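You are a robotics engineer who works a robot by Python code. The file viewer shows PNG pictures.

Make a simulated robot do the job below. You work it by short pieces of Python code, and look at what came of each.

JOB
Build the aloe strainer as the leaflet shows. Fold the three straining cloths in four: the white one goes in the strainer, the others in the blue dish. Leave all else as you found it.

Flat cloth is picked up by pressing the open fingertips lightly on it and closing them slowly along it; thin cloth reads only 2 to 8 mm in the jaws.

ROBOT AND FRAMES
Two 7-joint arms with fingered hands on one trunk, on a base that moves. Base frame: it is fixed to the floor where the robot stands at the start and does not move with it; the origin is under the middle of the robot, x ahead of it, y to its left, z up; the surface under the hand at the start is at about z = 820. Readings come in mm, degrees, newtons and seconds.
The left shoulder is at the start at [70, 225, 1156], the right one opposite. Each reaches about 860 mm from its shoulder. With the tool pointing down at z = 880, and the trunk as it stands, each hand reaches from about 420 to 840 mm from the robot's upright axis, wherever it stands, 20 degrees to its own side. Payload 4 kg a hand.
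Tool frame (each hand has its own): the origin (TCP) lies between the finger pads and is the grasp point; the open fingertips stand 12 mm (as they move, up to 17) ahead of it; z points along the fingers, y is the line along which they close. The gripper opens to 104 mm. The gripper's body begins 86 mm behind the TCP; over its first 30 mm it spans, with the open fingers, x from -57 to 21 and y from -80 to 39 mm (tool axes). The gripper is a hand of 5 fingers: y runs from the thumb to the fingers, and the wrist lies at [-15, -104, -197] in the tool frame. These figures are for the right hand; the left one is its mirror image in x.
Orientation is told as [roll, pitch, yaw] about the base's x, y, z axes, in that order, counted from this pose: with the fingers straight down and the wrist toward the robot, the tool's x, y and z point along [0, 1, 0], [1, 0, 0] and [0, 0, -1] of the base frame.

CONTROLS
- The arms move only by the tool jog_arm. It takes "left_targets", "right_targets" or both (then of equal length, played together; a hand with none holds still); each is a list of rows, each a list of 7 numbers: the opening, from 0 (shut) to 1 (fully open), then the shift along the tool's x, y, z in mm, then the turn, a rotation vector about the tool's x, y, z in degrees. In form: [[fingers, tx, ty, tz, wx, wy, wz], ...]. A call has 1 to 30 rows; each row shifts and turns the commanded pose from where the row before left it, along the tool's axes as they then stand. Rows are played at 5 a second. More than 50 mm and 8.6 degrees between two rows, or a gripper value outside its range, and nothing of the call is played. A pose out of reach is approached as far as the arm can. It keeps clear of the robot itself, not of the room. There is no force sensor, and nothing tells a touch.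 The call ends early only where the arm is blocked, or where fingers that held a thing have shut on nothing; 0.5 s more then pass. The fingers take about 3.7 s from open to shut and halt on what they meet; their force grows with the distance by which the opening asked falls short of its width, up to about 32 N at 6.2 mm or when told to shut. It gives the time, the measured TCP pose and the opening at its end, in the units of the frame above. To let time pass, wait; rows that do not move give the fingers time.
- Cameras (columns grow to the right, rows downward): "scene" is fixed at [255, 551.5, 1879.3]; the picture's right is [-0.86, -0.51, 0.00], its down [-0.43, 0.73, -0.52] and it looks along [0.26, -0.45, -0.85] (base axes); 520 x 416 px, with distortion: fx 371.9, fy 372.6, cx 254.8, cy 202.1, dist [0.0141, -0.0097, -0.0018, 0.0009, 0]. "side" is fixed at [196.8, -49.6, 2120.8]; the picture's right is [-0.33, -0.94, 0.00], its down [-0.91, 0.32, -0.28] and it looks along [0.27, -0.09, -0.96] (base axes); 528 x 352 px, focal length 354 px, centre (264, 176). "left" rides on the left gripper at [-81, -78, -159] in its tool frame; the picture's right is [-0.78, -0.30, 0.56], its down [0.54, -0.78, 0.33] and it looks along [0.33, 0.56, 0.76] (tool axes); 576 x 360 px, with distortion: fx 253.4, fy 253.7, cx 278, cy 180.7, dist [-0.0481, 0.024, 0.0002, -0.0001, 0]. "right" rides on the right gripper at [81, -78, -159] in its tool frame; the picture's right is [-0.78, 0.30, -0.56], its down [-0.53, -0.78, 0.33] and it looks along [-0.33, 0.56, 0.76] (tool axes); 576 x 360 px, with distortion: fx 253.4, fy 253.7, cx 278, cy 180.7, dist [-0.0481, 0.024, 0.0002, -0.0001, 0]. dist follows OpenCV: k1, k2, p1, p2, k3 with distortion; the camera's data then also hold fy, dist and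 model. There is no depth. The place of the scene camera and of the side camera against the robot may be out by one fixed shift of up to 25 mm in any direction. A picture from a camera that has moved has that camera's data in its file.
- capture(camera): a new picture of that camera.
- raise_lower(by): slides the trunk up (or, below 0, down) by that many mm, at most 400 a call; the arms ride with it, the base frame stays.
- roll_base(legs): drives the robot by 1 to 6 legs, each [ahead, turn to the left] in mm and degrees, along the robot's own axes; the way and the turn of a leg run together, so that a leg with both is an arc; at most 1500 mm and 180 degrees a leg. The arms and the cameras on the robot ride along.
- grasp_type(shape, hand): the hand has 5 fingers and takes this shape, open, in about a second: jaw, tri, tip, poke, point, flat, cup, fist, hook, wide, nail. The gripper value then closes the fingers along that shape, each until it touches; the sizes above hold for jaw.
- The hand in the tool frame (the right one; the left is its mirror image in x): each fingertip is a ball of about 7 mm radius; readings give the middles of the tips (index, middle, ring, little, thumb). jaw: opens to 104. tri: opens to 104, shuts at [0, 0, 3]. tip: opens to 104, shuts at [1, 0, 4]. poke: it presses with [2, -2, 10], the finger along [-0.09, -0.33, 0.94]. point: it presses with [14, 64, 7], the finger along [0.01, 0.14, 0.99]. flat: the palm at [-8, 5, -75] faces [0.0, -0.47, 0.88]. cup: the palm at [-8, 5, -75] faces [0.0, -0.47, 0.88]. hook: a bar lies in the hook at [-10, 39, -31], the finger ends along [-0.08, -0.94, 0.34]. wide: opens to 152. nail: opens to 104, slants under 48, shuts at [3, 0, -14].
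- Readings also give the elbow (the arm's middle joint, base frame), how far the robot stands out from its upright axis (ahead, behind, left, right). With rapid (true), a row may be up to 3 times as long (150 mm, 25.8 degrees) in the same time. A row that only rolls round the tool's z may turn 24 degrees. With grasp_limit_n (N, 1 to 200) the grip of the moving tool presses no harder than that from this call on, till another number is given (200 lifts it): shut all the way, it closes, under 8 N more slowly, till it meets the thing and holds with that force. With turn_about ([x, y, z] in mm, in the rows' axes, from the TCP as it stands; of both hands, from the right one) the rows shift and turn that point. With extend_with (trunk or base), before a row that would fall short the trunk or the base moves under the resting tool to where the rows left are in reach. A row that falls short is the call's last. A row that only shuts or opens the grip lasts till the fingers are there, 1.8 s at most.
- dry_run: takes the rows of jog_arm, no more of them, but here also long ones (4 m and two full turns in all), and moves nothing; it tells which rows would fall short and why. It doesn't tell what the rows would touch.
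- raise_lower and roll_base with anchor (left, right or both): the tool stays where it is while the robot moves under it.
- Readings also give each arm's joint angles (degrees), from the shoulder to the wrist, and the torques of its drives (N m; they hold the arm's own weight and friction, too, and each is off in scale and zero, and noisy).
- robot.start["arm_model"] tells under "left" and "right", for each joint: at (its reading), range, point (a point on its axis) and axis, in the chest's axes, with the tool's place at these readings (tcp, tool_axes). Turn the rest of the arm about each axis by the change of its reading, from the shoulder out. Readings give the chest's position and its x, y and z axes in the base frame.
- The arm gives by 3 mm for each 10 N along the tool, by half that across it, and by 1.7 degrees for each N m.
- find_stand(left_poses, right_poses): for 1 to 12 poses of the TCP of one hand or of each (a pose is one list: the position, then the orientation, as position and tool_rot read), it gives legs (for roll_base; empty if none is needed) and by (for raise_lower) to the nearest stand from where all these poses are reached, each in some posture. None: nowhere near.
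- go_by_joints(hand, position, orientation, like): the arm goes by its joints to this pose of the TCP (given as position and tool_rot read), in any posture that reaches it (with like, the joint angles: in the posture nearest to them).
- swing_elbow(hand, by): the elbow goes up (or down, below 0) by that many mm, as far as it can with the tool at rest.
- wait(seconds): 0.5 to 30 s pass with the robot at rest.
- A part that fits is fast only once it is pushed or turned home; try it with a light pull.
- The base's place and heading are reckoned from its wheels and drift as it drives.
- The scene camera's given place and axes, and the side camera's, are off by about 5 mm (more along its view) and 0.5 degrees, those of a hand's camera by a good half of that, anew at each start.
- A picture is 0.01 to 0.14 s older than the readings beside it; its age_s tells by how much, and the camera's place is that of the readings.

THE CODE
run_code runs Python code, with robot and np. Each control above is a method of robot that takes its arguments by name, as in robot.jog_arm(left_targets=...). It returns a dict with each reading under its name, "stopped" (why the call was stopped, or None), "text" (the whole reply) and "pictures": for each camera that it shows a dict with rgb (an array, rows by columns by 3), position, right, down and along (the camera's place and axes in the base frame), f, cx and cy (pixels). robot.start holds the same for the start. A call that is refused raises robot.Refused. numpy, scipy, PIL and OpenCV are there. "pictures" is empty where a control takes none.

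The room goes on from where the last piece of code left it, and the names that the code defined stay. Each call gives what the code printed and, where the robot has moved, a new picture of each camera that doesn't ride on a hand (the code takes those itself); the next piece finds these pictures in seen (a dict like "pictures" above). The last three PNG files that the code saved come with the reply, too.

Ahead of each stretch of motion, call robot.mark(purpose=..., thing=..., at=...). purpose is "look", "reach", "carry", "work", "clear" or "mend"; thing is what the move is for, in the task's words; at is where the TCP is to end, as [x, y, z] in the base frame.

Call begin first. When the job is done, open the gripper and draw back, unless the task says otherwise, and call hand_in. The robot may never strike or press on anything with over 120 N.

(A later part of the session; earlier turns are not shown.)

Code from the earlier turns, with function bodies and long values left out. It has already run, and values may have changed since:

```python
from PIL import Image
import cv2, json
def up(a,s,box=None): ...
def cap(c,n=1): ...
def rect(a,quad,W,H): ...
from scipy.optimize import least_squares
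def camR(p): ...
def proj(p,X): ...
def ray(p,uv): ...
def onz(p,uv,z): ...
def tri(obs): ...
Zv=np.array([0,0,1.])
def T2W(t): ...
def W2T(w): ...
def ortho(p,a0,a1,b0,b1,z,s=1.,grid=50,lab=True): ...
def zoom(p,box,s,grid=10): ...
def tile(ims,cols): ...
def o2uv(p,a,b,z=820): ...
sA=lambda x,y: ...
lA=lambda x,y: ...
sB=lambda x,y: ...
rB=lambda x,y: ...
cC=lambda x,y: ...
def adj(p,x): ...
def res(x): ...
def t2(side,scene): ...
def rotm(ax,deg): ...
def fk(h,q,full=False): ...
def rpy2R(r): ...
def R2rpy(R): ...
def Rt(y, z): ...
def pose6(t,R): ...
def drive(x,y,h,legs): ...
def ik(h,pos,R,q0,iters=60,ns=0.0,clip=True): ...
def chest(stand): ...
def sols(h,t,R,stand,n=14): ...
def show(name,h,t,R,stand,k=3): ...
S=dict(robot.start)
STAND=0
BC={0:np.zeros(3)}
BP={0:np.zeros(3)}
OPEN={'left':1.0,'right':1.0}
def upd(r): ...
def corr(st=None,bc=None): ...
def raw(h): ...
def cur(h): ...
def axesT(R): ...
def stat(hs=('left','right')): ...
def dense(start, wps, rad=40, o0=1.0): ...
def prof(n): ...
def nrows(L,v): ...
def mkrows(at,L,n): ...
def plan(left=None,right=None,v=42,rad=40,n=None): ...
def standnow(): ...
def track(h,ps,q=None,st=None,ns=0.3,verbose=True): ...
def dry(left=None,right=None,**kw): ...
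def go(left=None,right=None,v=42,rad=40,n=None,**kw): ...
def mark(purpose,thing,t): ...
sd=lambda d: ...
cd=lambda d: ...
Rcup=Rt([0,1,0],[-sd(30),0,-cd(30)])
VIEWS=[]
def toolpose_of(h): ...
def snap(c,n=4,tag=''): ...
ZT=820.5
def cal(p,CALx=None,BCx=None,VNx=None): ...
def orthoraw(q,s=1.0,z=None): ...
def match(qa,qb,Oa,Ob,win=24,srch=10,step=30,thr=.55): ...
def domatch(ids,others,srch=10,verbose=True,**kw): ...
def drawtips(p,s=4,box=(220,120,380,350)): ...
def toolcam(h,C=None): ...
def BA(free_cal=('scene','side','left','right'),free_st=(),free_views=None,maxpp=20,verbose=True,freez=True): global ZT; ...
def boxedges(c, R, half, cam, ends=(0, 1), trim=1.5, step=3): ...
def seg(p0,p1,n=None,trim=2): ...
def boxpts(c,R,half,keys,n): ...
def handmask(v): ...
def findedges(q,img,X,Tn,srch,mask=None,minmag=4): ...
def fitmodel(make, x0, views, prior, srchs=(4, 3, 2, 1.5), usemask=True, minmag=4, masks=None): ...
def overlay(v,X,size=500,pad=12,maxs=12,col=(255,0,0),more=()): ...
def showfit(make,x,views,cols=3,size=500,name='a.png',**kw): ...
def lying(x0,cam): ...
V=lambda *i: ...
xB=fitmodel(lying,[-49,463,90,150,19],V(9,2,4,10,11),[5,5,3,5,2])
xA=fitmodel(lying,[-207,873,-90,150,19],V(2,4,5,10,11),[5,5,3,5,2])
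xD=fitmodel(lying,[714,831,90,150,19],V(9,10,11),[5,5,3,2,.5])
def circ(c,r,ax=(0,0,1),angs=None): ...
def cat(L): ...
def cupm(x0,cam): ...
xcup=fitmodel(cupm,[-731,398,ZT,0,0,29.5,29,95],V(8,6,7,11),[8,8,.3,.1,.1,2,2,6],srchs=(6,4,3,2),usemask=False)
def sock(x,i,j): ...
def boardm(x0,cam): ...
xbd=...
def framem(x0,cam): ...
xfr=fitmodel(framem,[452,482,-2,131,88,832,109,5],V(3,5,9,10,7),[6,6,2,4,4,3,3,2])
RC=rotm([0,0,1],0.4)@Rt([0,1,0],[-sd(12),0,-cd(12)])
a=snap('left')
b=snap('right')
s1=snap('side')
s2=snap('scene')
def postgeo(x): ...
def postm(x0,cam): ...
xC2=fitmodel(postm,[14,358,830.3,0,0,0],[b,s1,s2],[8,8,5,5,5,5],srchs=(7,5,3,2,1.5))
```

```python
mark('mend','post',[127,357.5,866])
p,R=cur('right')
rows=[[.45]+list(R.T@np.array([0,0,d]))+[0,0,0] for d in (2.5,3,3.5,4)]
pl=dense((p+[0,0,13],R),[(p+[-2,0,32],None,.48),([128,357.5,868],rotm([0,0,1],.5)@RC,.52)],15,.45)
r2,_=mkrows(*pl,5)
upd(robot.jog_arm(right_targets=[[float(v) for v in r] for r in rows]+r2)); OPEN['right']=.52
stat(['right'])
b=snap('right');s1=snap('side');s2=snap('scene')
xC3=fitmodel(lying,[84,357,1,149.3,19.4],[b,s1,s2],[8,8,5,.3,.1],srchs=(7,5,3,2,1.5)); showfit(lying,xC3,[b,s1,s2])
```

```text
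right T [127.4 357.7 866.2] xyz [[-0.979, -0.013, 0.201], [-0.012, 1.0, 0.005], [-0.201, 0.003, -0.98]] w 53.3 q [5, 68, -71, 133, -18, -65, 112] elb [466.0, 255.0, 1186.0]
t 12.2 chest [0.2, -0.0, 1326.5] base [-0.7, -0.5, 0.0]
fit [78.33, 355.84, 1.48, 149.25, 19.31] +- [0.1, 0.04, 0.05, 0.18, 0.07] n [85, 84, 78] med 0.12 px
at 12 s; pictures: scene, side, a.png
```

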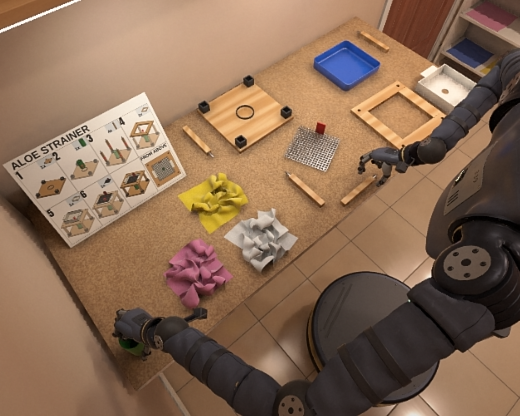

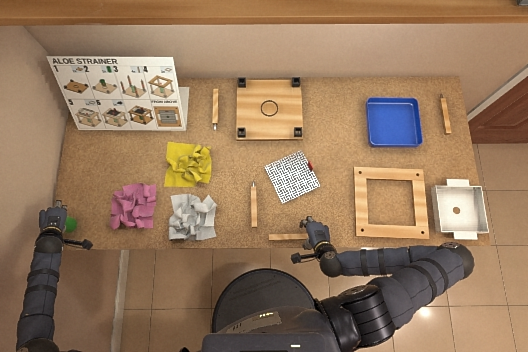

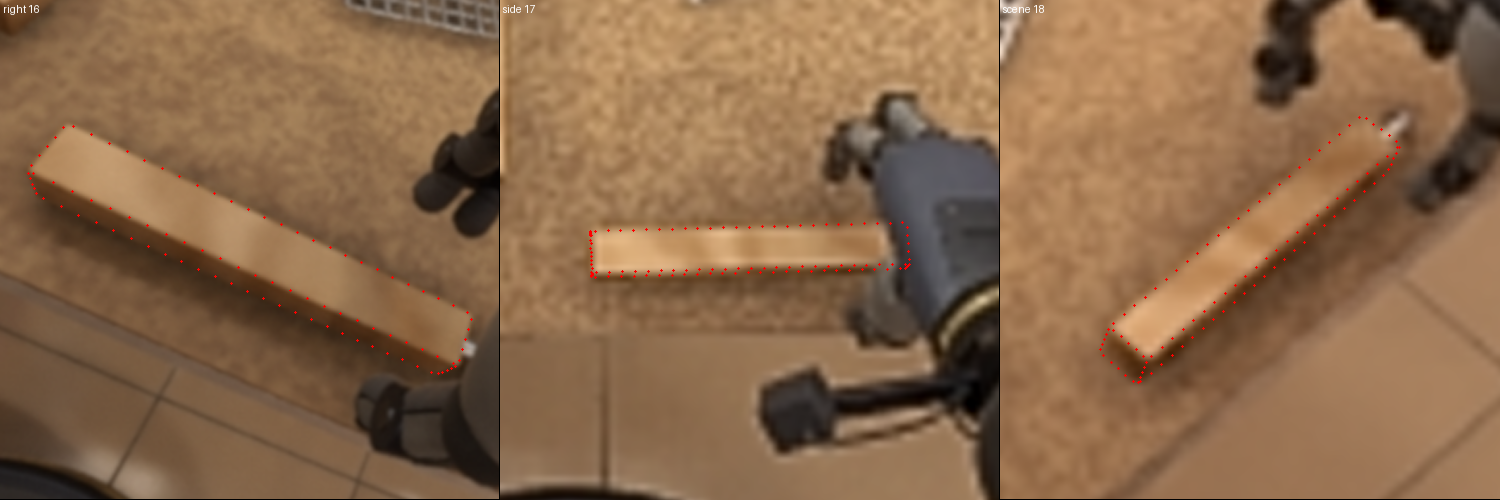

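```python
def lyinggrip(x,d,h,lean=12,z=None):
    u=np.array([cd(x[2]),sd(x[2]),0]); p=np.r_[x[:2],ZT+14.5 if z is None else z]+u*(d-75)
    zt=-u*sd(lean)-Zv*cd(lean); y=np.cross(Zv,u) if h=='right' else -np.cross(Zv,u)
    return p,Rt(y,zt)
pg,Rg=lyinggrip(xC3,116,'right'); print(pg,axesT(Rg))
mark('reach','post',pg)
go(right=[(pg,Rg,.45)],v=15)
b=snap('right')
xx=fitmodel(lying,xC3,[b],[8,8,5,.3,.1],srchs=(7,5,3,2,1.5))
def grip(h,o=0.,n=2,**kw):
    r=upd(robot.jog_arm(**{h+'_targets':[[o,0,0,0,0,0,0]]*n},**kw)); OPEN[h]=o
    print(h,'width',S[h+'_width'],'tips',[S[h+'_fingertips'][k] for k in(0,1,4)],'at',cur(h)[0]); return r
if np.abs(xx-xC3)[:3].max()<2:
    grip('right',0,1)
    mark('reach','cup',cur('left')[0])
    grip('left',0,1,grasp_limit_n=15)
    a=snap('left');b=snap('right')
    up(a['rgb'],2).save('a.png');up(b['rgb'],2).save('b.png')
    xx=fitmodel(postm,[3.3,353.9,830.2,1.5,0,0],[b],[3,3,.5,5,.5,.5],srchs=(7,5,3,2,1.5))
```

```text
[119.3 356.9 834.7] [[-0.978, -0.025, 0.208], [-0.026, 1.0, -0.0], [-0.208, -0.005, -0.978]]
right at [118.8 356.1 834.9] off [-0.5 -0.8  0.2] ang 0.3 w 46.4 q [6, 64, -73, 127, -20, -62, 114]
fit [78.53, 355.67, 1.47, 149.25, 19.36] +- [0.17, 0.05, 0.07, 0.3, 0.07] n [58] med 0.08 px
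right width 8.3 tips [[8.5, 10.9, 5.4], [-9.9, 11.2, 3.7], [-0.1, -17.9, 2.9]] at [118.6 356.3 834.7]
left width 50.0 tips [[-9.1, 33.2, 4.7], [8.8, 32.5, 2.5], [0.1, -31.9, 3.2]] at [-719.9  400.1  890.5]
fit [-3.18, 360.58, 814.99, 0.22, 0.03, 20.15] +- [0.39, 0.33, 0.83, 0.19, 0.47, 0.22] n [64] med 0.06 px
at 18 s; pictures: scene, side, a.png, b.png
```

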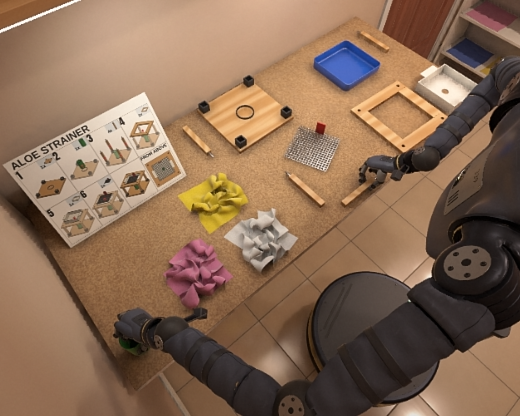

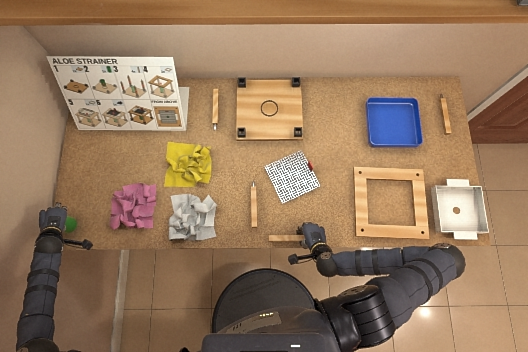

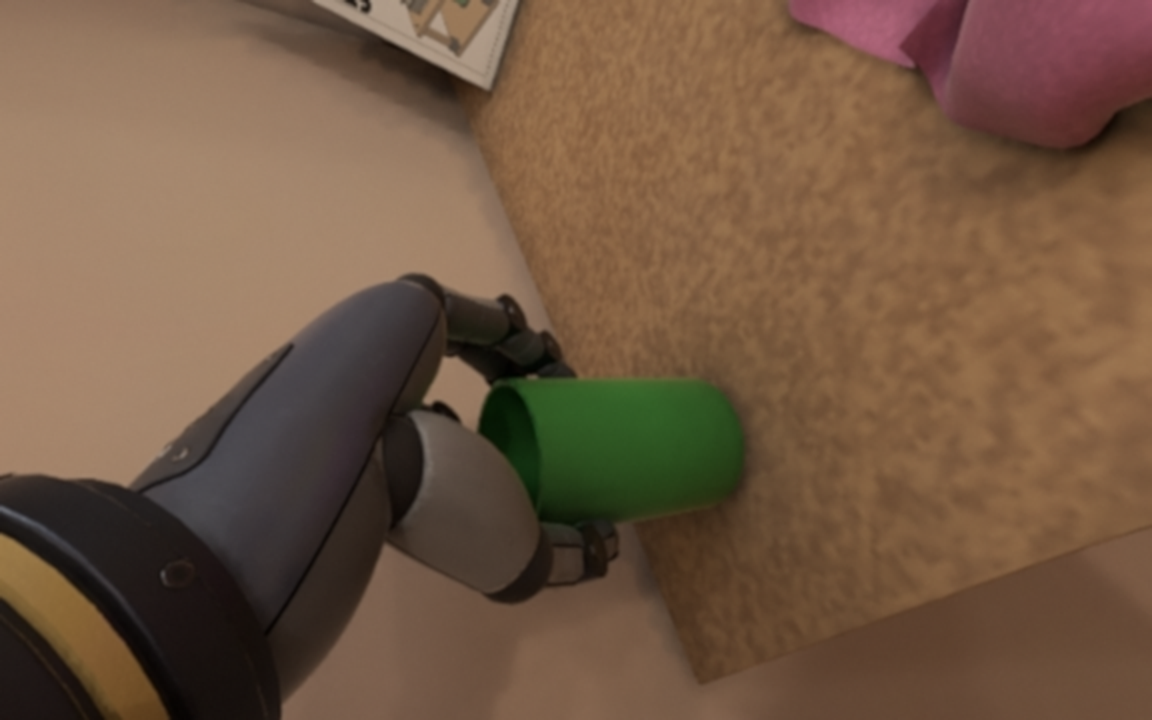

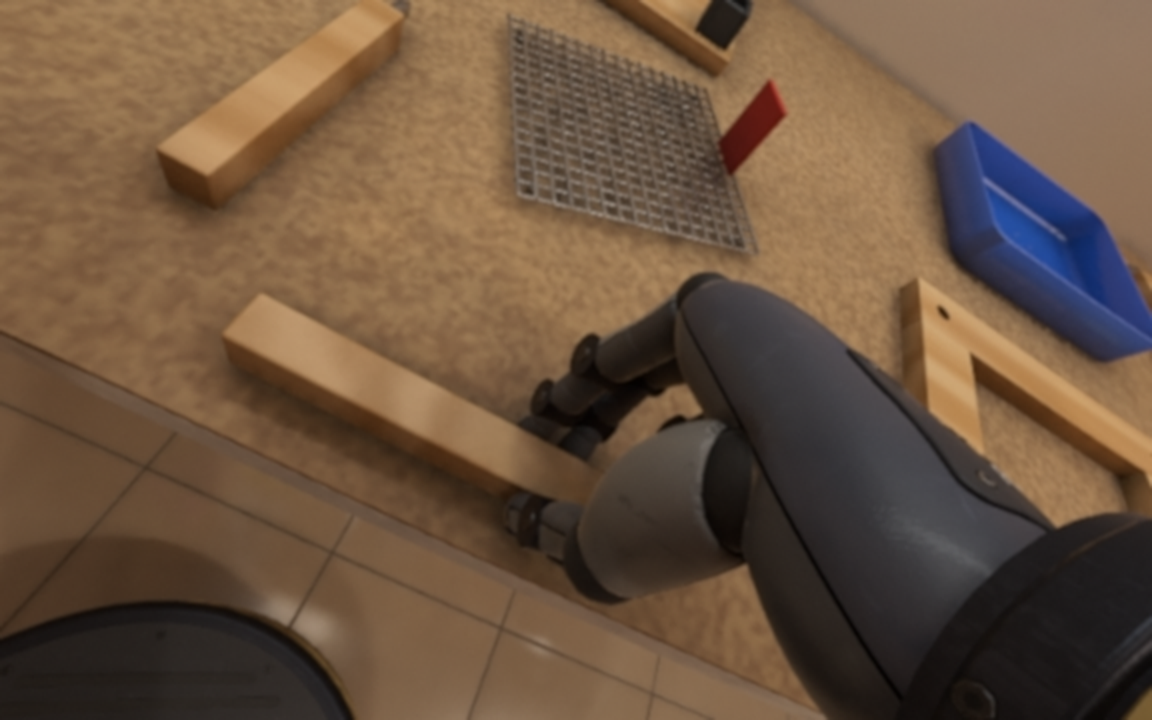

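```python
s1=snap('side');s2=snap('scene')
print(S['right_fingertips'],S['right_width'],S['left_width'])
xx=fitmodel(postm,[3.3,353.9,832,0.5,0,15],[b,s1,s2],[3,3,3,5,3,20],srchs=(4,3,2,1.5)); showfit(postm,xx,[b,s1,s2])
tile([zoom(VIEWS[19],(100,130,330,310),4,0),zoom(b,(100,130,330,310),4,0)],1).save('b.png')
```

```text
[[8.5, 10.9, 5.4], [-9.9, 11.2, 3.7], [-24.8, -4.8, -65.2], [-37.8, -6.3, -70.2], [-0.1, -17.9, 2.9]] 7.9 50.0
fit [3.59, 351.04, 829.64, 0.31, -0.26, 0.16] +- [0.15, 0.2, 0.39, 0.2, 0.5, 0.6] n [44, 54, 78] med 0.13 px
at 18 s; pictures: a.png, b.png
```

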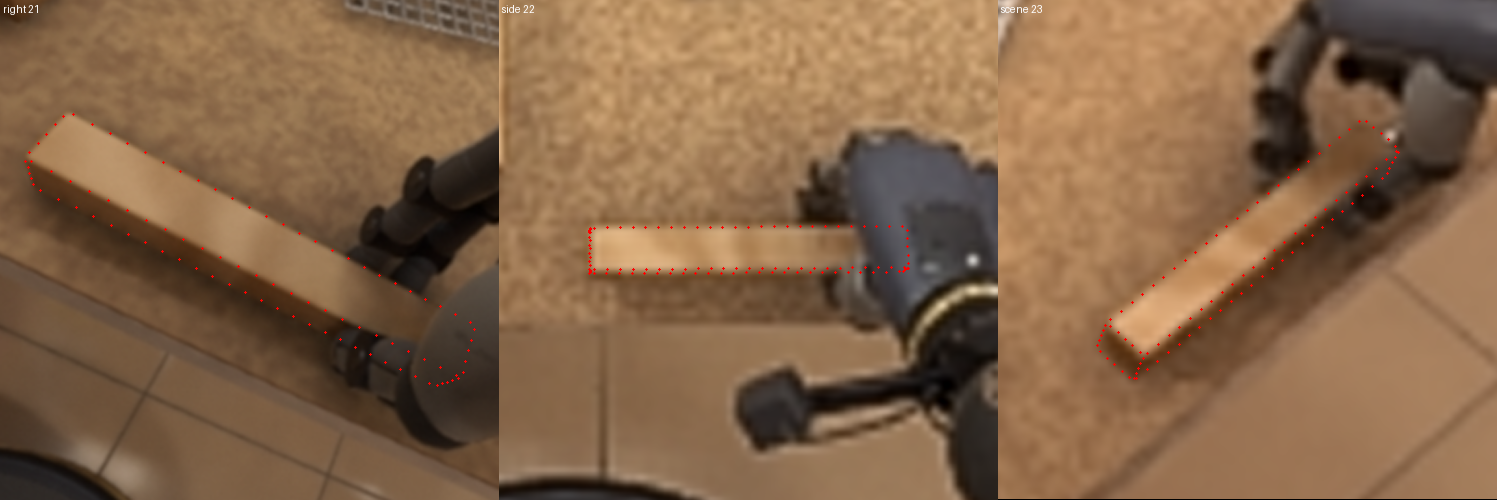

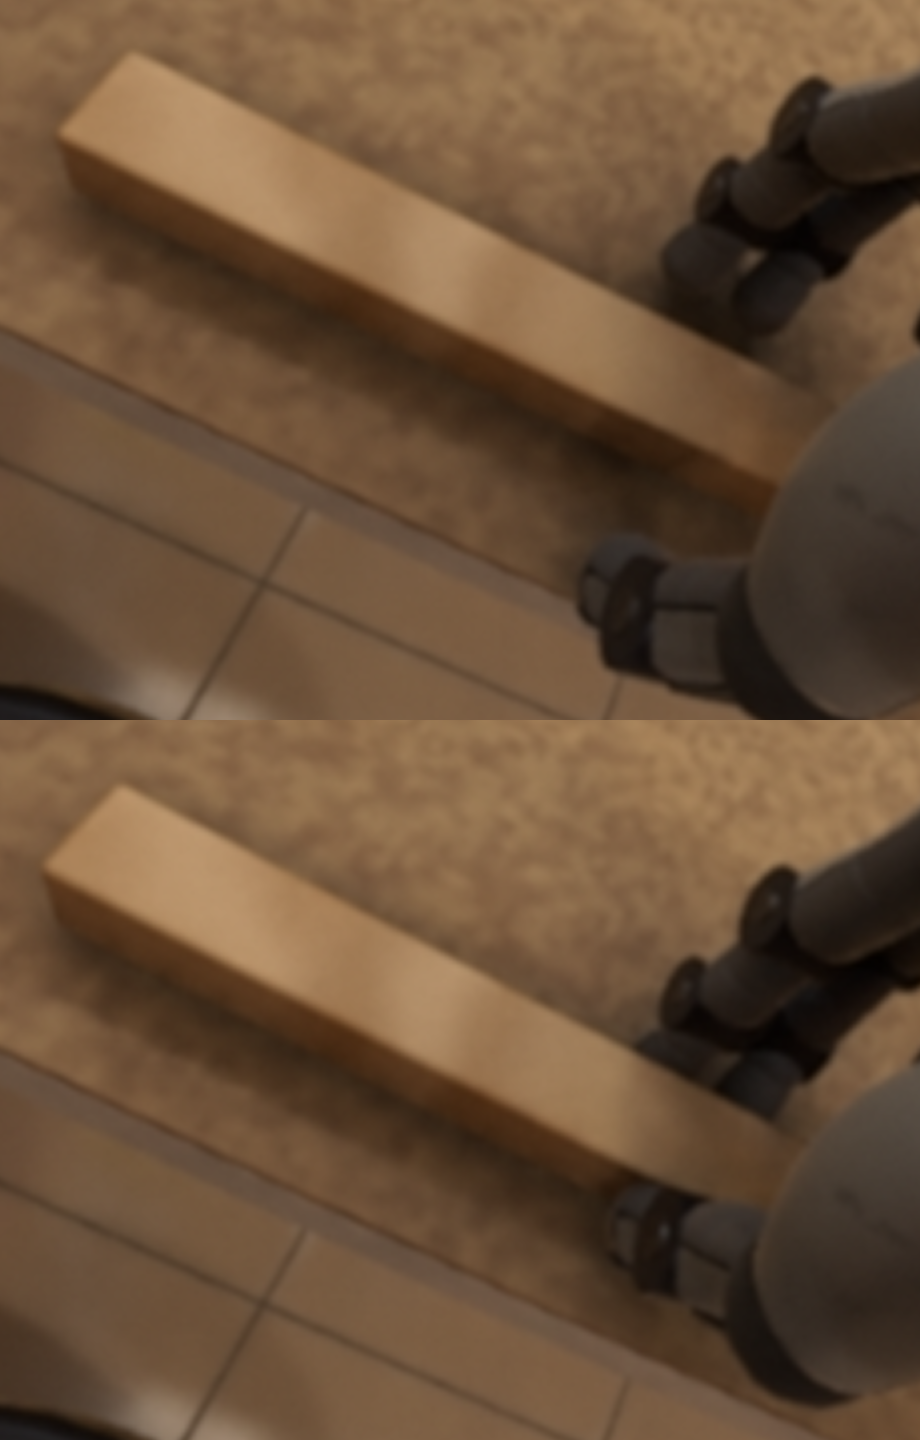

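```python
def sockT(i,j,z): return sock(xbd,i,j)+[0,0,z]
def insR(h,lean=12,yaw=0.5): return rotm([0,0,1],yaw)@Rt([-1,0,0] if h=='right' else [1,0,0],[0,cd(lean),-sd(lean)])
tasks=[('D','right',*lyinggrip(xD,112,'right',10)),('FR','right',sockT(1,1,985),insR('right')),('NR','right',sockT(1,-1,955),insR('right')),
('FL','left',sockT(-1,1,955),insR('left')),('NL','left',sockT(-1,-1,955),insR('left')),('A','left',*lyinggrip(xA,116,'left')),('B','left',*lyinggrip(xB,116,'left'))]
Q0={'D':[60,10,-60,30,0,60,0],'FR':[69,-10,-83,50,-6,-23,-5],'NR':[62,-5,-93,92,-13,-65,0],'FL':[56,58,-56,49,-25,50,9],'NL':[63,99,-93,97,19,42,-24],'A':[67,65,-81,75,43,-73,117],'B':[30,101,-65,107,-50,69,80]}
show('D','right',*tasks[0][2:],(370,265,12,1156),5)
def evalst(st):
    c,Rc=chest(st);o=[]
    for n,h,p,R in tasks:
        q,err,m,pts=ik(h,Rc.T@(T2W(p)-c),Rc.T@R,Q0[n],ns=1)
        o.append('%s %s/%d'%(n,('%d'%m if err<1 else 'X'),np.linalg.norm(pts[5]-pts[1])))
    print(st,' '.join(o))
for a_ in (310,350,390):
    for hd in (8,16,24):
        evalst((a_,265,hd,1140))
```

```text
D right 
     margin 34 [  84   58 -109   50  -38   81   85] elbow [ 799.  622. 1130.]
     margin 23 [ 60  56 -60  50 112 -92 -87] elbow [ 799.  607. 1067.]
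     margin 21 [ 58  55 -54  50 -72  94  94] elbow [ 796.  606. 1059.]
     margin 9 [  47   46  -18   50   82 -106  -85] elbow [ 765.  608. 1009.]
(310, 265, 8, 1140) D 21/629 FR 32/520 NR 29/380 FL 62/563 NL 33/399 A 26/517 B 26/366
(310, 265, 16, 1140) D 24/611 FR 44/488 NR 23/353 FL 51/589 NL 38/419 A 28/546 B 31/387
(310, 265, 24, 1140) D 25/600 FR 47/456 NR 17/326 FL 35/618 NL 44/443 A 30/577 B 30/413
(350, 265, 8, 1140) D 28/612 FR 25/544 NR 25/413 FL 53/584 NL 40/428 A 30/532 B 32/392
(350, 265, 16, 1140) D 30/593 FR 37/512 NR 30/386 FL 41/609 NL 45/446 A 31/560 B 31/413
(350, 265, 24, 1140) D 30/579 FR 48/480 NR 24/359 FL 17/637 NL 50/469 A 34/590 B 27/437
(390, 265, 8, 1140) D 33/597 FR 18/570 NR 19/446 FL 42/607 NL 48/458 A 35/549 B 37/421
(390, 265, 16, 1140) D 35/576 FR 30/539 NR 26/420 FL 25/631 NL 52/475 A 36/576 B 27/440
(390, 265, 24, 1140) D 35/561 FR 41/507 NR 32/393 FL X/640 NL 58/497 A 39/606 B 23/463
at 18 s; pictures: none, as the robot has not moved
```

```python
pl_,Rl_=cur('left');pr_,Rr_=cur('right')
LW=[(pl_+[8,0,80],None),(W2T([520,230,1030]),rotm([0,0,1],6)@Rcup)]
RW=[(pr_+[0,15,70],None),(W2T([520,-130,1080]),insR('right',12,6.5))]
dry(left=LW,right=RW)
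pl=plan(LW,RW);o=track('right',pl['right'][1])
for q,err,m,e,w in o[::2]: print(np.round(q),np.round(e),np.round(w))
```

```text
20 rows; every row is in reach
left fingertips at the last pose, as now bent (base frame): [[550.0, 217.0, 1023.0], [552.0, 232.0, 1033.0], [510.0, 223.0, 1096.0], [512.0, 231.0, 1106.0], [488.0, 240.0, 1028.0]]
right fingertips at the last pose, as now bent (base frame): [[526.0, -121.0, 1071.0], [529.0, -122.0, 1089.0], [462.0, -124.0, 1118.0], [460.0, -124.0, 1131.0], [519.0, -150.0, 1079.0]]
left track: max err 0.0 min margin 22 q end [ 50  45 -66 120  17 -93  39] elbow end [-509.  101. 1176.] min elbow z 1172
right track: max err 0.0 min margin 4 q end [ 31  52 -66 129 -28 -45  -3] elbow end [ 387.  333. 1145.] min elbow z 1118
right track: max err 0.0 min margin 4 q end [ 31  52 -66 129 -28 -45  -3] elbow end [ 387.  333. 1145.] min elbow z 1118
[  5.  66. -71. 130. -18. -63. 112.] [ 459.  256. 1175.] [ 178.  257. 1043.]
[  8.  69. -67. 139. -12. -69. 103.] [ 465.  264. 1193.] [ 169.  268. 1097.]
[ 10.  63. -66. 140. -16. -76.  88.] [ 448.  269. 1166.] [ 142.  267. 1108.]
[ 12.  58. -66. 140. -22. -79.  72.] [ 430.  273. 1143.] [ 120.  268. 1114.]
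[ 14.  54. -65. 139. -27. -78.  57.] [ 414.  278. 1128.] [ 103.  271. 1117.]
[ 15.  52. -65. 138. -31. -74.  43.] [ 402.  284. 1119.] [  91.  279. 1118.]
[ 18.  51. -65. 136. -33. -69.  31.] [ 394.  293. 1118.] [  84.  291. 1120.]
[ 22.  51. -65. 134. -33. -62.  19.] [ 390.  305. 1123.] [  80.  309. 1123.]
[ 26.  52. -66. 132. -31. -53.   8.] [ 388.  320. 1134.] [  78.  332. 1128.]
[ 30.  52. -66. 130. -29. -47.  -1.] [ 387.  331. 1144.] [  77.  353. 1134.]
at 18 s; pictures: scene, side
```

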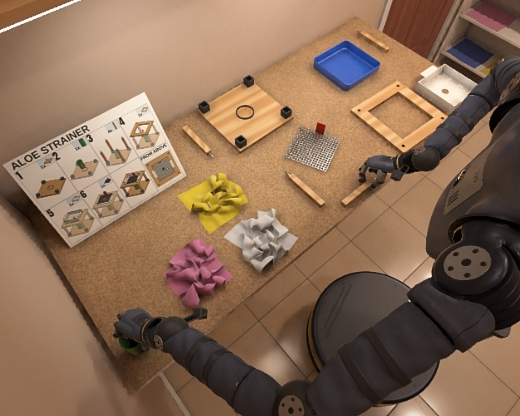

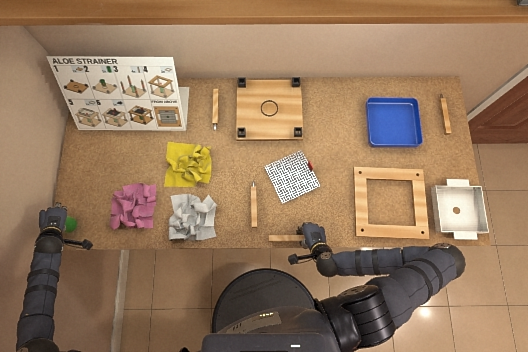

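```python
RW=[(pr_+[0,15,70],None),(W2T([550,-140,1080]),insR('right',12,6.5))]
mark('carry','cup',[8.6,858,910])
go(left=LW,right=RW,v=40)
a=snap('left');b=snap('right');s1=snap('side');s2=snap('scene')
up(a['rgb'],2).save('a.png');up(b['rgb'],2).save('b.png')
print(S['left_fingertips'],S['right_fingertips'])
```

```text
left at [-388.2  414.7 1030.9] off [ 0.  -0.7  0.9] ang 0.4 w 49.3 q [52, 46, -68, 121, 18, -93, 40]
right at [ -46.9  566.6 1079.7] off [ 1.7  1.1 -0.3] ang 0.3 w 7.2 q [52, 55, -87, 125, -31, -46, 13]
[[-9.1, 33.2, 4.7], [9.4, 32.7, 4.0], [24.8, -3.7, -66.5], [37.7, -5.5, -71.6], [0.1, -31.9, 3.2]] [[11.2, 10.6, 4.3], [-10.0, 11.4, 2.6], [-25.1, -3.4, -64.9], [-37.8, -6.3, -70.2], [-1.1, -16.3, 3.0]]
at 22 s; pictures: scene, side, a.png, b.png
```

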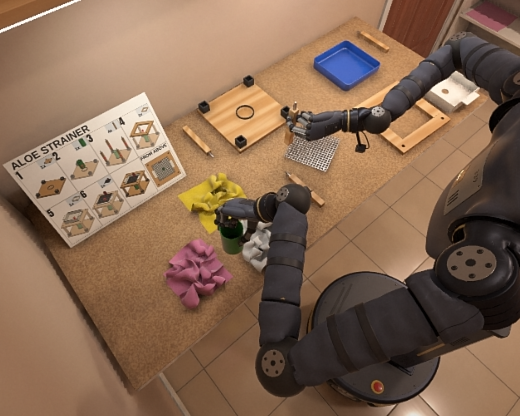

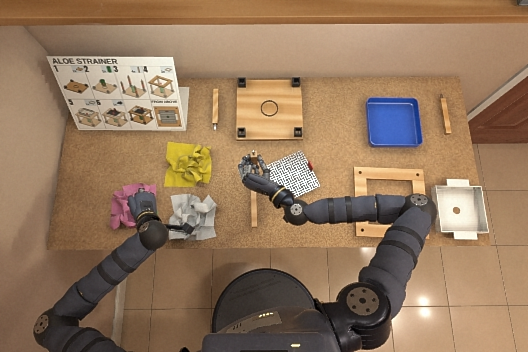

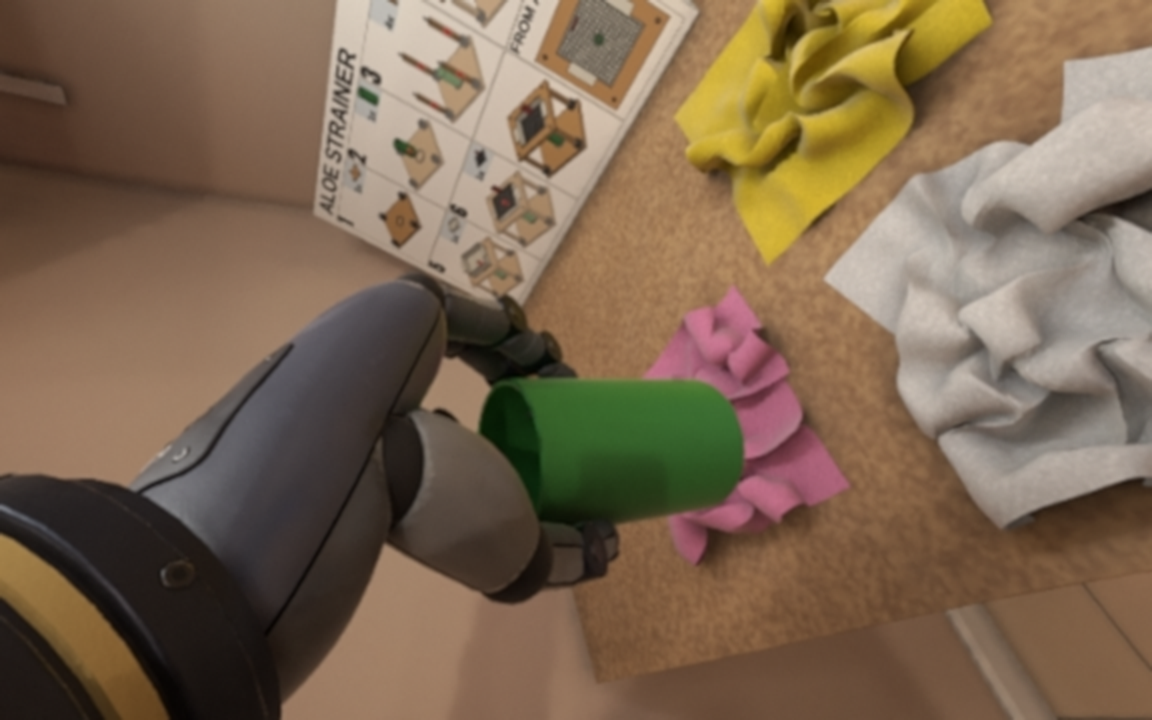

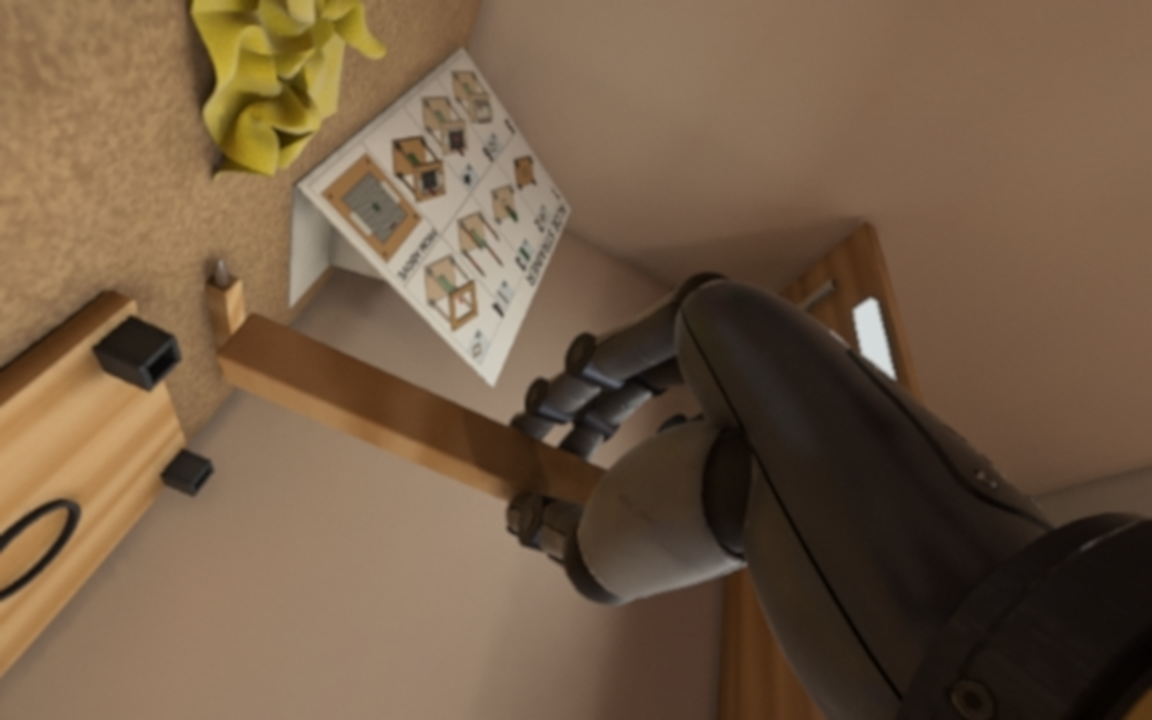

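```python
domatch([a['id'],b['id'],16,19],[2,3,4,5,8,9,10,11],verbose=False);BA()
print('bar end',W2T(tri([(cal(a),(32,48)),(cal(VIEWS[4]),(27,40)),(cal(b),(417,143))])[0]))
def leaf(v,s=3.2):
    tl,tr,br=np.array([-742,932,1078.]),np.array([-316,928,1078.]),np.array([-320,772,825.])
    u=(tr-tl);w=br-tr;W=int(440*s);H=int(300*s)
    xx,yy=np.meshgrid(np.linspace(-.02,1.02,W),np.linspace(-.02,1.02,H))
    uv=proj(cal(v),T2W(tl+xx[...,None]*u+yy[...,None]*w)).astype(np.float32)
    return Image.fromarray(cv2.remap(v['rgb'],uv[...,0],uv[...,1],cv2.INTER_CUBIC))
leaf(a).save('a.png');leaf(VIEWS[2]).save('b.png')
```

```text
cost 69 n 645 med 0.11 90% 0.25 ZT 819.95 +-0.73
scene [8.14, -0.5, -15.56, 0.4, 0.5, 0.43] +- [1.28, 1.1, 1.22, 0.05, 0.03, 0.05]
side [4.96, -3.55, -14.91, -0.13, 0.27, -0.1] +- [1.53, 1.11, 1.17, 0.04, 0.06, 0.05]
left [-0.84, 0.51, -2.46, 0.17, -0.07, 0.21] +- [0.49, 0.77, 0.81, 0.05, 0.04, 0.06]
right [-1.91, 6.04, 4.82, -0.0, 0.14, -0.2] +- [0.56, 0.68, 0.77, 0.04, 0.04, 0.06]
 view 16 [0.08, 0.13, -0.05, -0.01, 0.01, -0.01]
 view 19 [0.24, 0.07, -0.04, 0.03, 0.0, 0.03]
 view 24 [-0.01, -0.09, 0.03, -0.0, -0.0, -0.01]
 view 25 [-0.32, 0.3, 0.19, 0.02, -0.13, 0.06]
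bar end [-413.4  684.4 1304.6]
at 22 s; pictures: a.png, b.png
```

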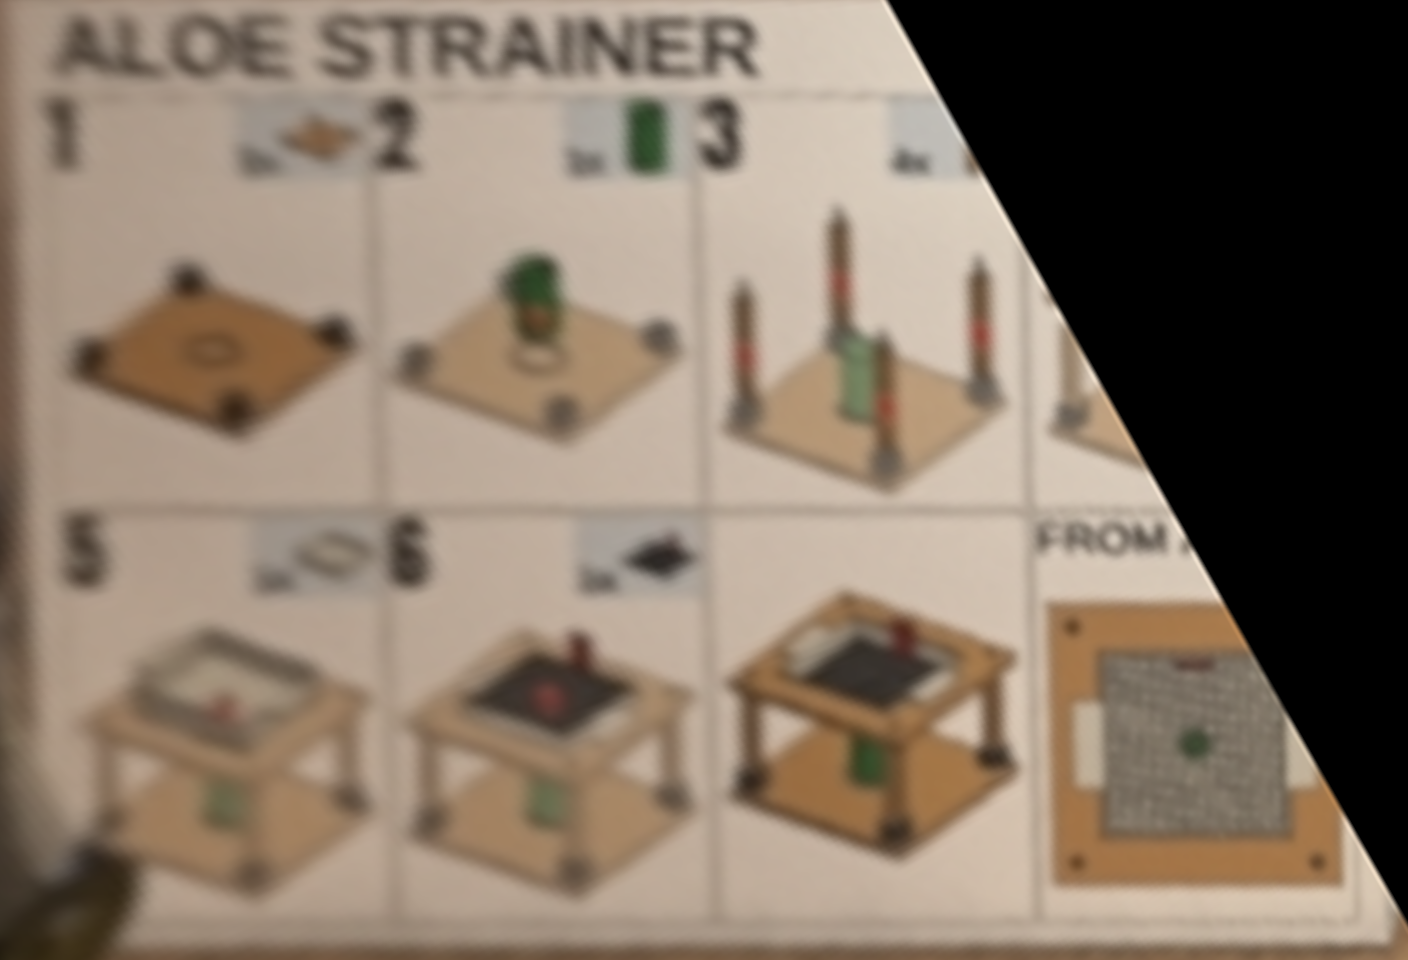

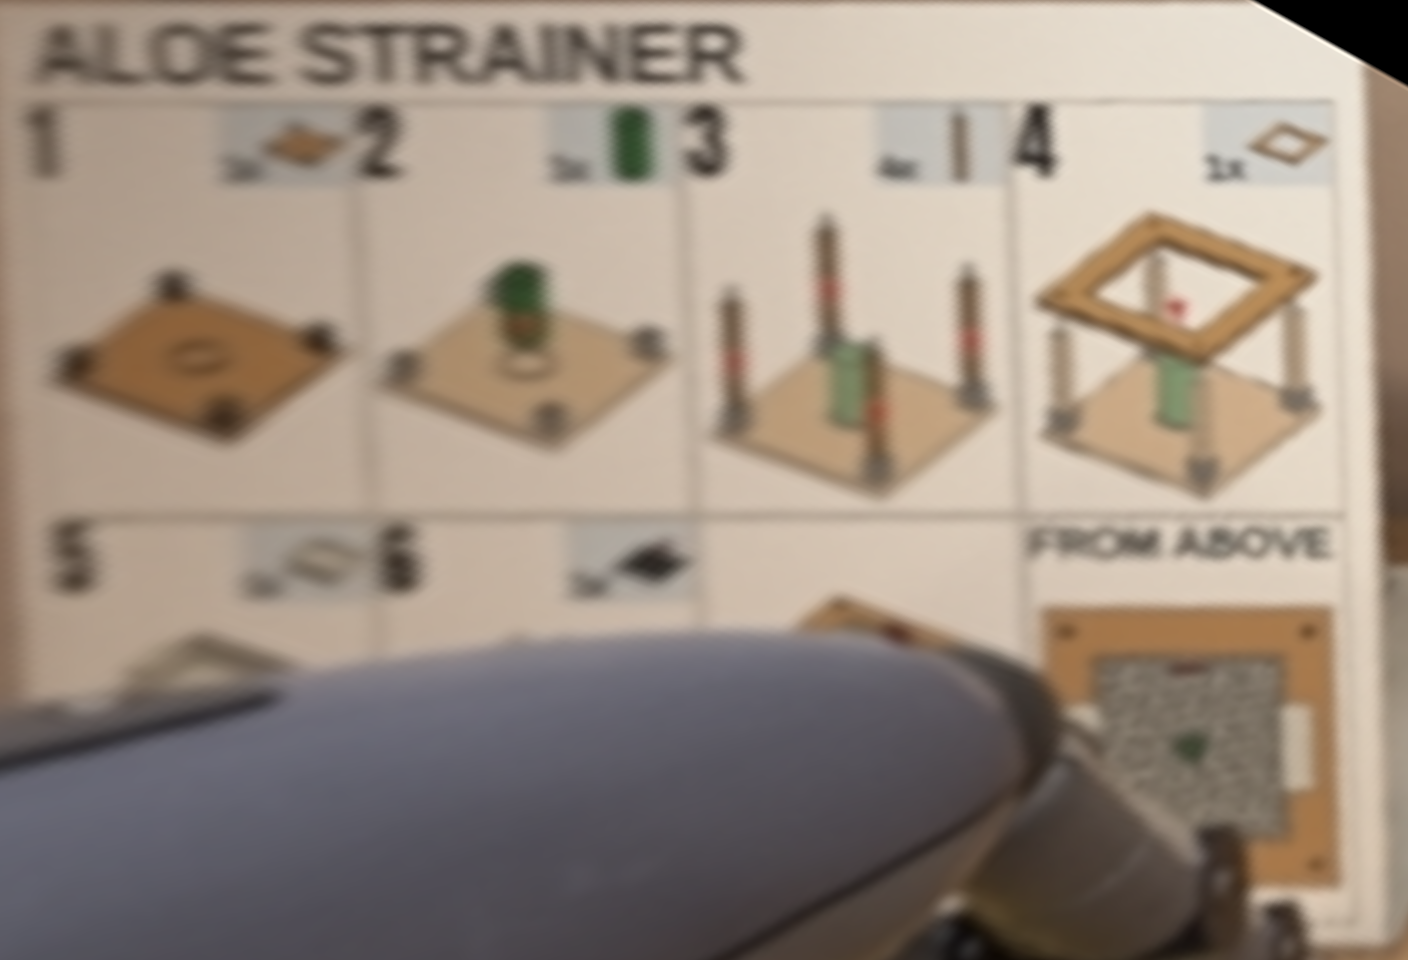

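```python
def onb(p,uv,b_):
    v=W2T(ray(p,uv));c=W2T(p['position']); return c+v*((b_-c[1])/v[...,1])[...,None]
for b_ in (700,850,950,1000):
    print(b_,[np.round(onb(cal(v),np.array(uv,float),b_)).tolist() for v,uv in [(a,(32,48)),(a,(1,41)),(VIEWS[4],(27,40)),(VIEWS[4],(1,25)),(b,(417,143)),(b,(402,152))]])
tile([zoom(b,(380,90,480,220),6,0),zoom(a,(0,0,100,130),6,0)],2).save('a.png')
```

```text
700 [[-478.0, 700.0, 1241.0], [-478.0, 700.0, 1265.0], [-306.0, 700.0, 1344.0], [-306.0, 700.0, 1356.0], [-556.0, 700.0, 1430.0], [-475.0, 700.0, 1371.0]]
850 [[-584.0, 850.0, 1288.0], [-584.0, 850.0, 1323.0], [-492.0, 850.0, 1342.0], [-492.0, 850.0, 1365.0], [-864.0, 850.0, 1632.0], [-742.0, 850.0, 1543.0]]
950 [[-655.0, 950.0, 1320.0], [-655.0, 950.0, 1362.0], [-617.0, 950.0, 1340.0], [-616.0, 950.0, 1370.0], [-1069.0, 950.0, 1767.0], [-919.0, 950.0, 1657.0]]
1000 [[-690.0, 1000.0, 1336.0], [-690.0, 1000.0, 1382.0], [-679.0, 1000.0, 1339.0], [-679.0, 1000.0, 1373.0], [-1172.0, 1000.0, 1835.0], [-1008.0, 1000.0, 1715.0]]
at 22 s; pictures: a.png
```

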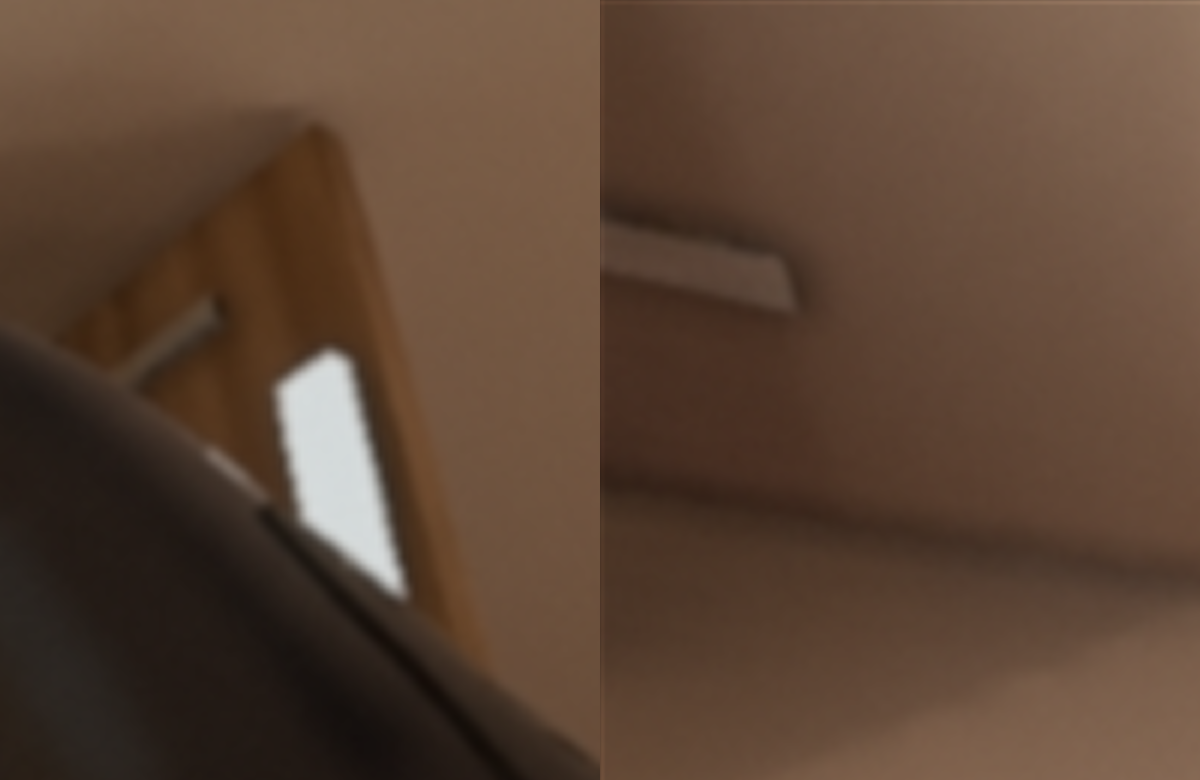

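```python
def basepose():
    x,y,h=S['robot x, y, heading']; Rc,tc=corr(); p=Rc@[x,y,0]+tc; return p[0],p[1],h+BC[STAND][2]
def legs_to(a_,b_,hd,d1=30,d3=30,back=False):
    x,y,h=basepose(); g=T2W([a_,b_,0]); hg=hd-19.2; sg=-1 if back else 1
    t0=(np.degrees(np.arctan2(sg*(g[1]-y),sg*(g[0]-x)))-h+180)%360-180
    f=lambda u:[[sg*d1,u[0]],[u[1],0],[sg*d3,hg-h-u[0]]]
    s=least_squares(lambda u:np.array(drive(x,y,h,f(u))[:2])-g[:2],[t0,sg*np.hypot(g[0]-x,g[1]-y)])
    return [[round(float(v),1) for v in l] for l in f(s.x)]
def sweep(legs,pts):
    # extent (table coordinates) of points riding on the robot
    x,y,h=basepose(); loc=[rotm([0,0,1],-h)@(T2W(p)-[x,y,0]) for p in pts]; out=[]
    for k,(d,t) in enumerate(legs):
        for f in np.linspace(0,1,12):
            xx,yy,hh=drive(x,y,h,legs[:k]+[[d*f,t*f]]); out.append([W2T(rotm([0,0,1],hh)@l+[xx,yy,0]) for l in loc])
    out=np.array(out)
    for i in range(len(pts)): print('  pt',i,'min',out[:,i].min(0),'max',out[:,i].max(0),'end',out[-1,i])
def roll(legs,**kw):
    global STAND
    Rc,tc=corr(); r=upd(robot.roll_base(legs=legs,**kw))
    x,y,h=S['robot x, y, heading']; n=STAND+1; BP[n]=np.array([x,y,0.]); d=Rc@BP[n]+tc-BP[n]
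    BC[n]=np.array([d[0],d[1],BC[STAND][2]]); STAND=n; return r
upd(robot.raise_lower(by=-165,anchor='both')); stat()
lg=legs_to(335,255,13,40,40); print(lg)
sweep(lg,[cur('left')[0],cur('right')[0],W2T(S['left_elbow']),W2T(S['right_elbow'])])
```

```text
left T [-388.3  414.8 1031.7] xyz [[-0.863, -0.087, 0.498], [-0.099, 0.995, 0.002], [-0.496, -0.048, -0.867]] w 49.3 q [70, 44, -56, 124, 38, -110, 32] elb [-518.0, 145.0, 1086.0]
right T [ -47.3  566.8 1080.3] xyz [[0.017, -0.209, -0.978], [-0.994, -0.113, 0.007], [-0.112, 0.971, -0.21]] w 7.2 q [79, 60, -84, 137, 7, -53, -2] elb [389.0, 401.0, 1129.0]
t 25.5 chest [0.3, -0.1, 1162.8] base [-0.7, -0.5, 0.0]
[[40.0, -78.0], [359.2, 0.0], [40.0, 71.8]]
  pt 0 min [-388.3  414.8 1031.7] max [ 645.8  804.4 1031.7] end [  -6.8  709.7 1031.7]
  pt 1 min [ -47.3  199.2 1080.3] max [ 865.4  824.  1080.3] end [ 348.6  824.  1080.3]
  pt 2 min [-518.4  144.6 1086. ] max [ 354.4  760.7 1086. ] end [-165.3  455.1 1086. ]
  pt 3 min [ 388.7 -261.7 1129. ] max [ 891.   612.2 1129. ] end [ 764.1  612.2 1129. ]
at 25 s; pictures: scene, side
```

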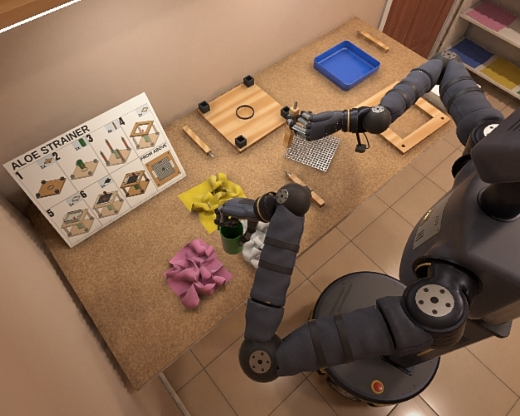

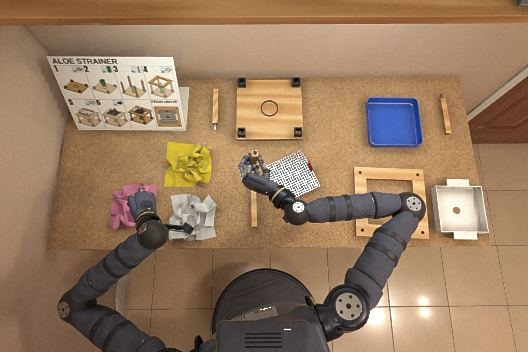

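```python
mark('carry','cup',[8.6,858,910])
roll(lg); stat()
a=snap('left');b=snap('right');s1=snap('side');s2=snap('scene')
up(a['rgb'],2).save('a.png');up(b['rgb'],2).save('b.png')
REF=[2,3,4,5,8,9,10,11,17,18]
domatch([a['id'],b['id']],REF,srch=25,verbose=True)
```

```text
left T [  -5.5  701.2 1031.2] xyz [[-0.867, 0.02, 0.498], [0.024, 1.0, 0.002], [-0.498, 0.014, -0.867]] w 49.3 q [69, 44, -56, 124, 38, -110, 32] elb [-168.0, 449.0, 1086.0]
right T [ 352.   810.3 1079.2] xyz [[-0.003, -0.213, -0.977], [-1.0, 0.005, 0.002], [0.005, 0.977, -0.213]] w 6.8 q [79, 60, -84, 136, 7, -52, -2] elb [765.0, 592.0, 1129.0]
t 34.4 chest [120.5, -390.8, 1162.8] base [120.4, -386.9, -7.0]
28 2 17 ncc 0.97 d [-0.9  3.6] sd [0.2 0.5]
28 3 4 ncc 0.94 d [-1.3  4.1] sd [0.1 0.3]
28 4 18 ncc 0.95 d [-0.9  3.6] sd [0.3 0.5]
28 5 17 ncc 0.94 d [-1.   3.7] sd [0.3 0.5]
28 9 5 ncc 0.92 d [-1.1  4. ] sd [0.2 0.3]
28 10 16 ncc 0.82 d [-1.   3.4] sd [0.4 0.5]
28 11 16 ncc 0.86 d [-0.9  3.6] sd [0.3 0.4]
28 17 18 ncc 0.82 d [-1.   3.5] sd [0.4 0.5]
28 18 16 ncc 0.86 d [-0.9  3.6] sd [0.3 0.4]
29 3 8 ncc 0.86 d [-5.   6.4] sd [0.1 0.3]
29 5 9 ncc 0.83 d [-5.2  6.4] sd [0.3 0.2]
29 10 5 ncc 0.84 d [-4.8  6.3] sd [0.1 0.1]
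29 17 5 ncc 0.84 d [-4.8  6.3] sd [0.1 0.1]
at 34 s; pictures: scene, side, a.png, b.png
```

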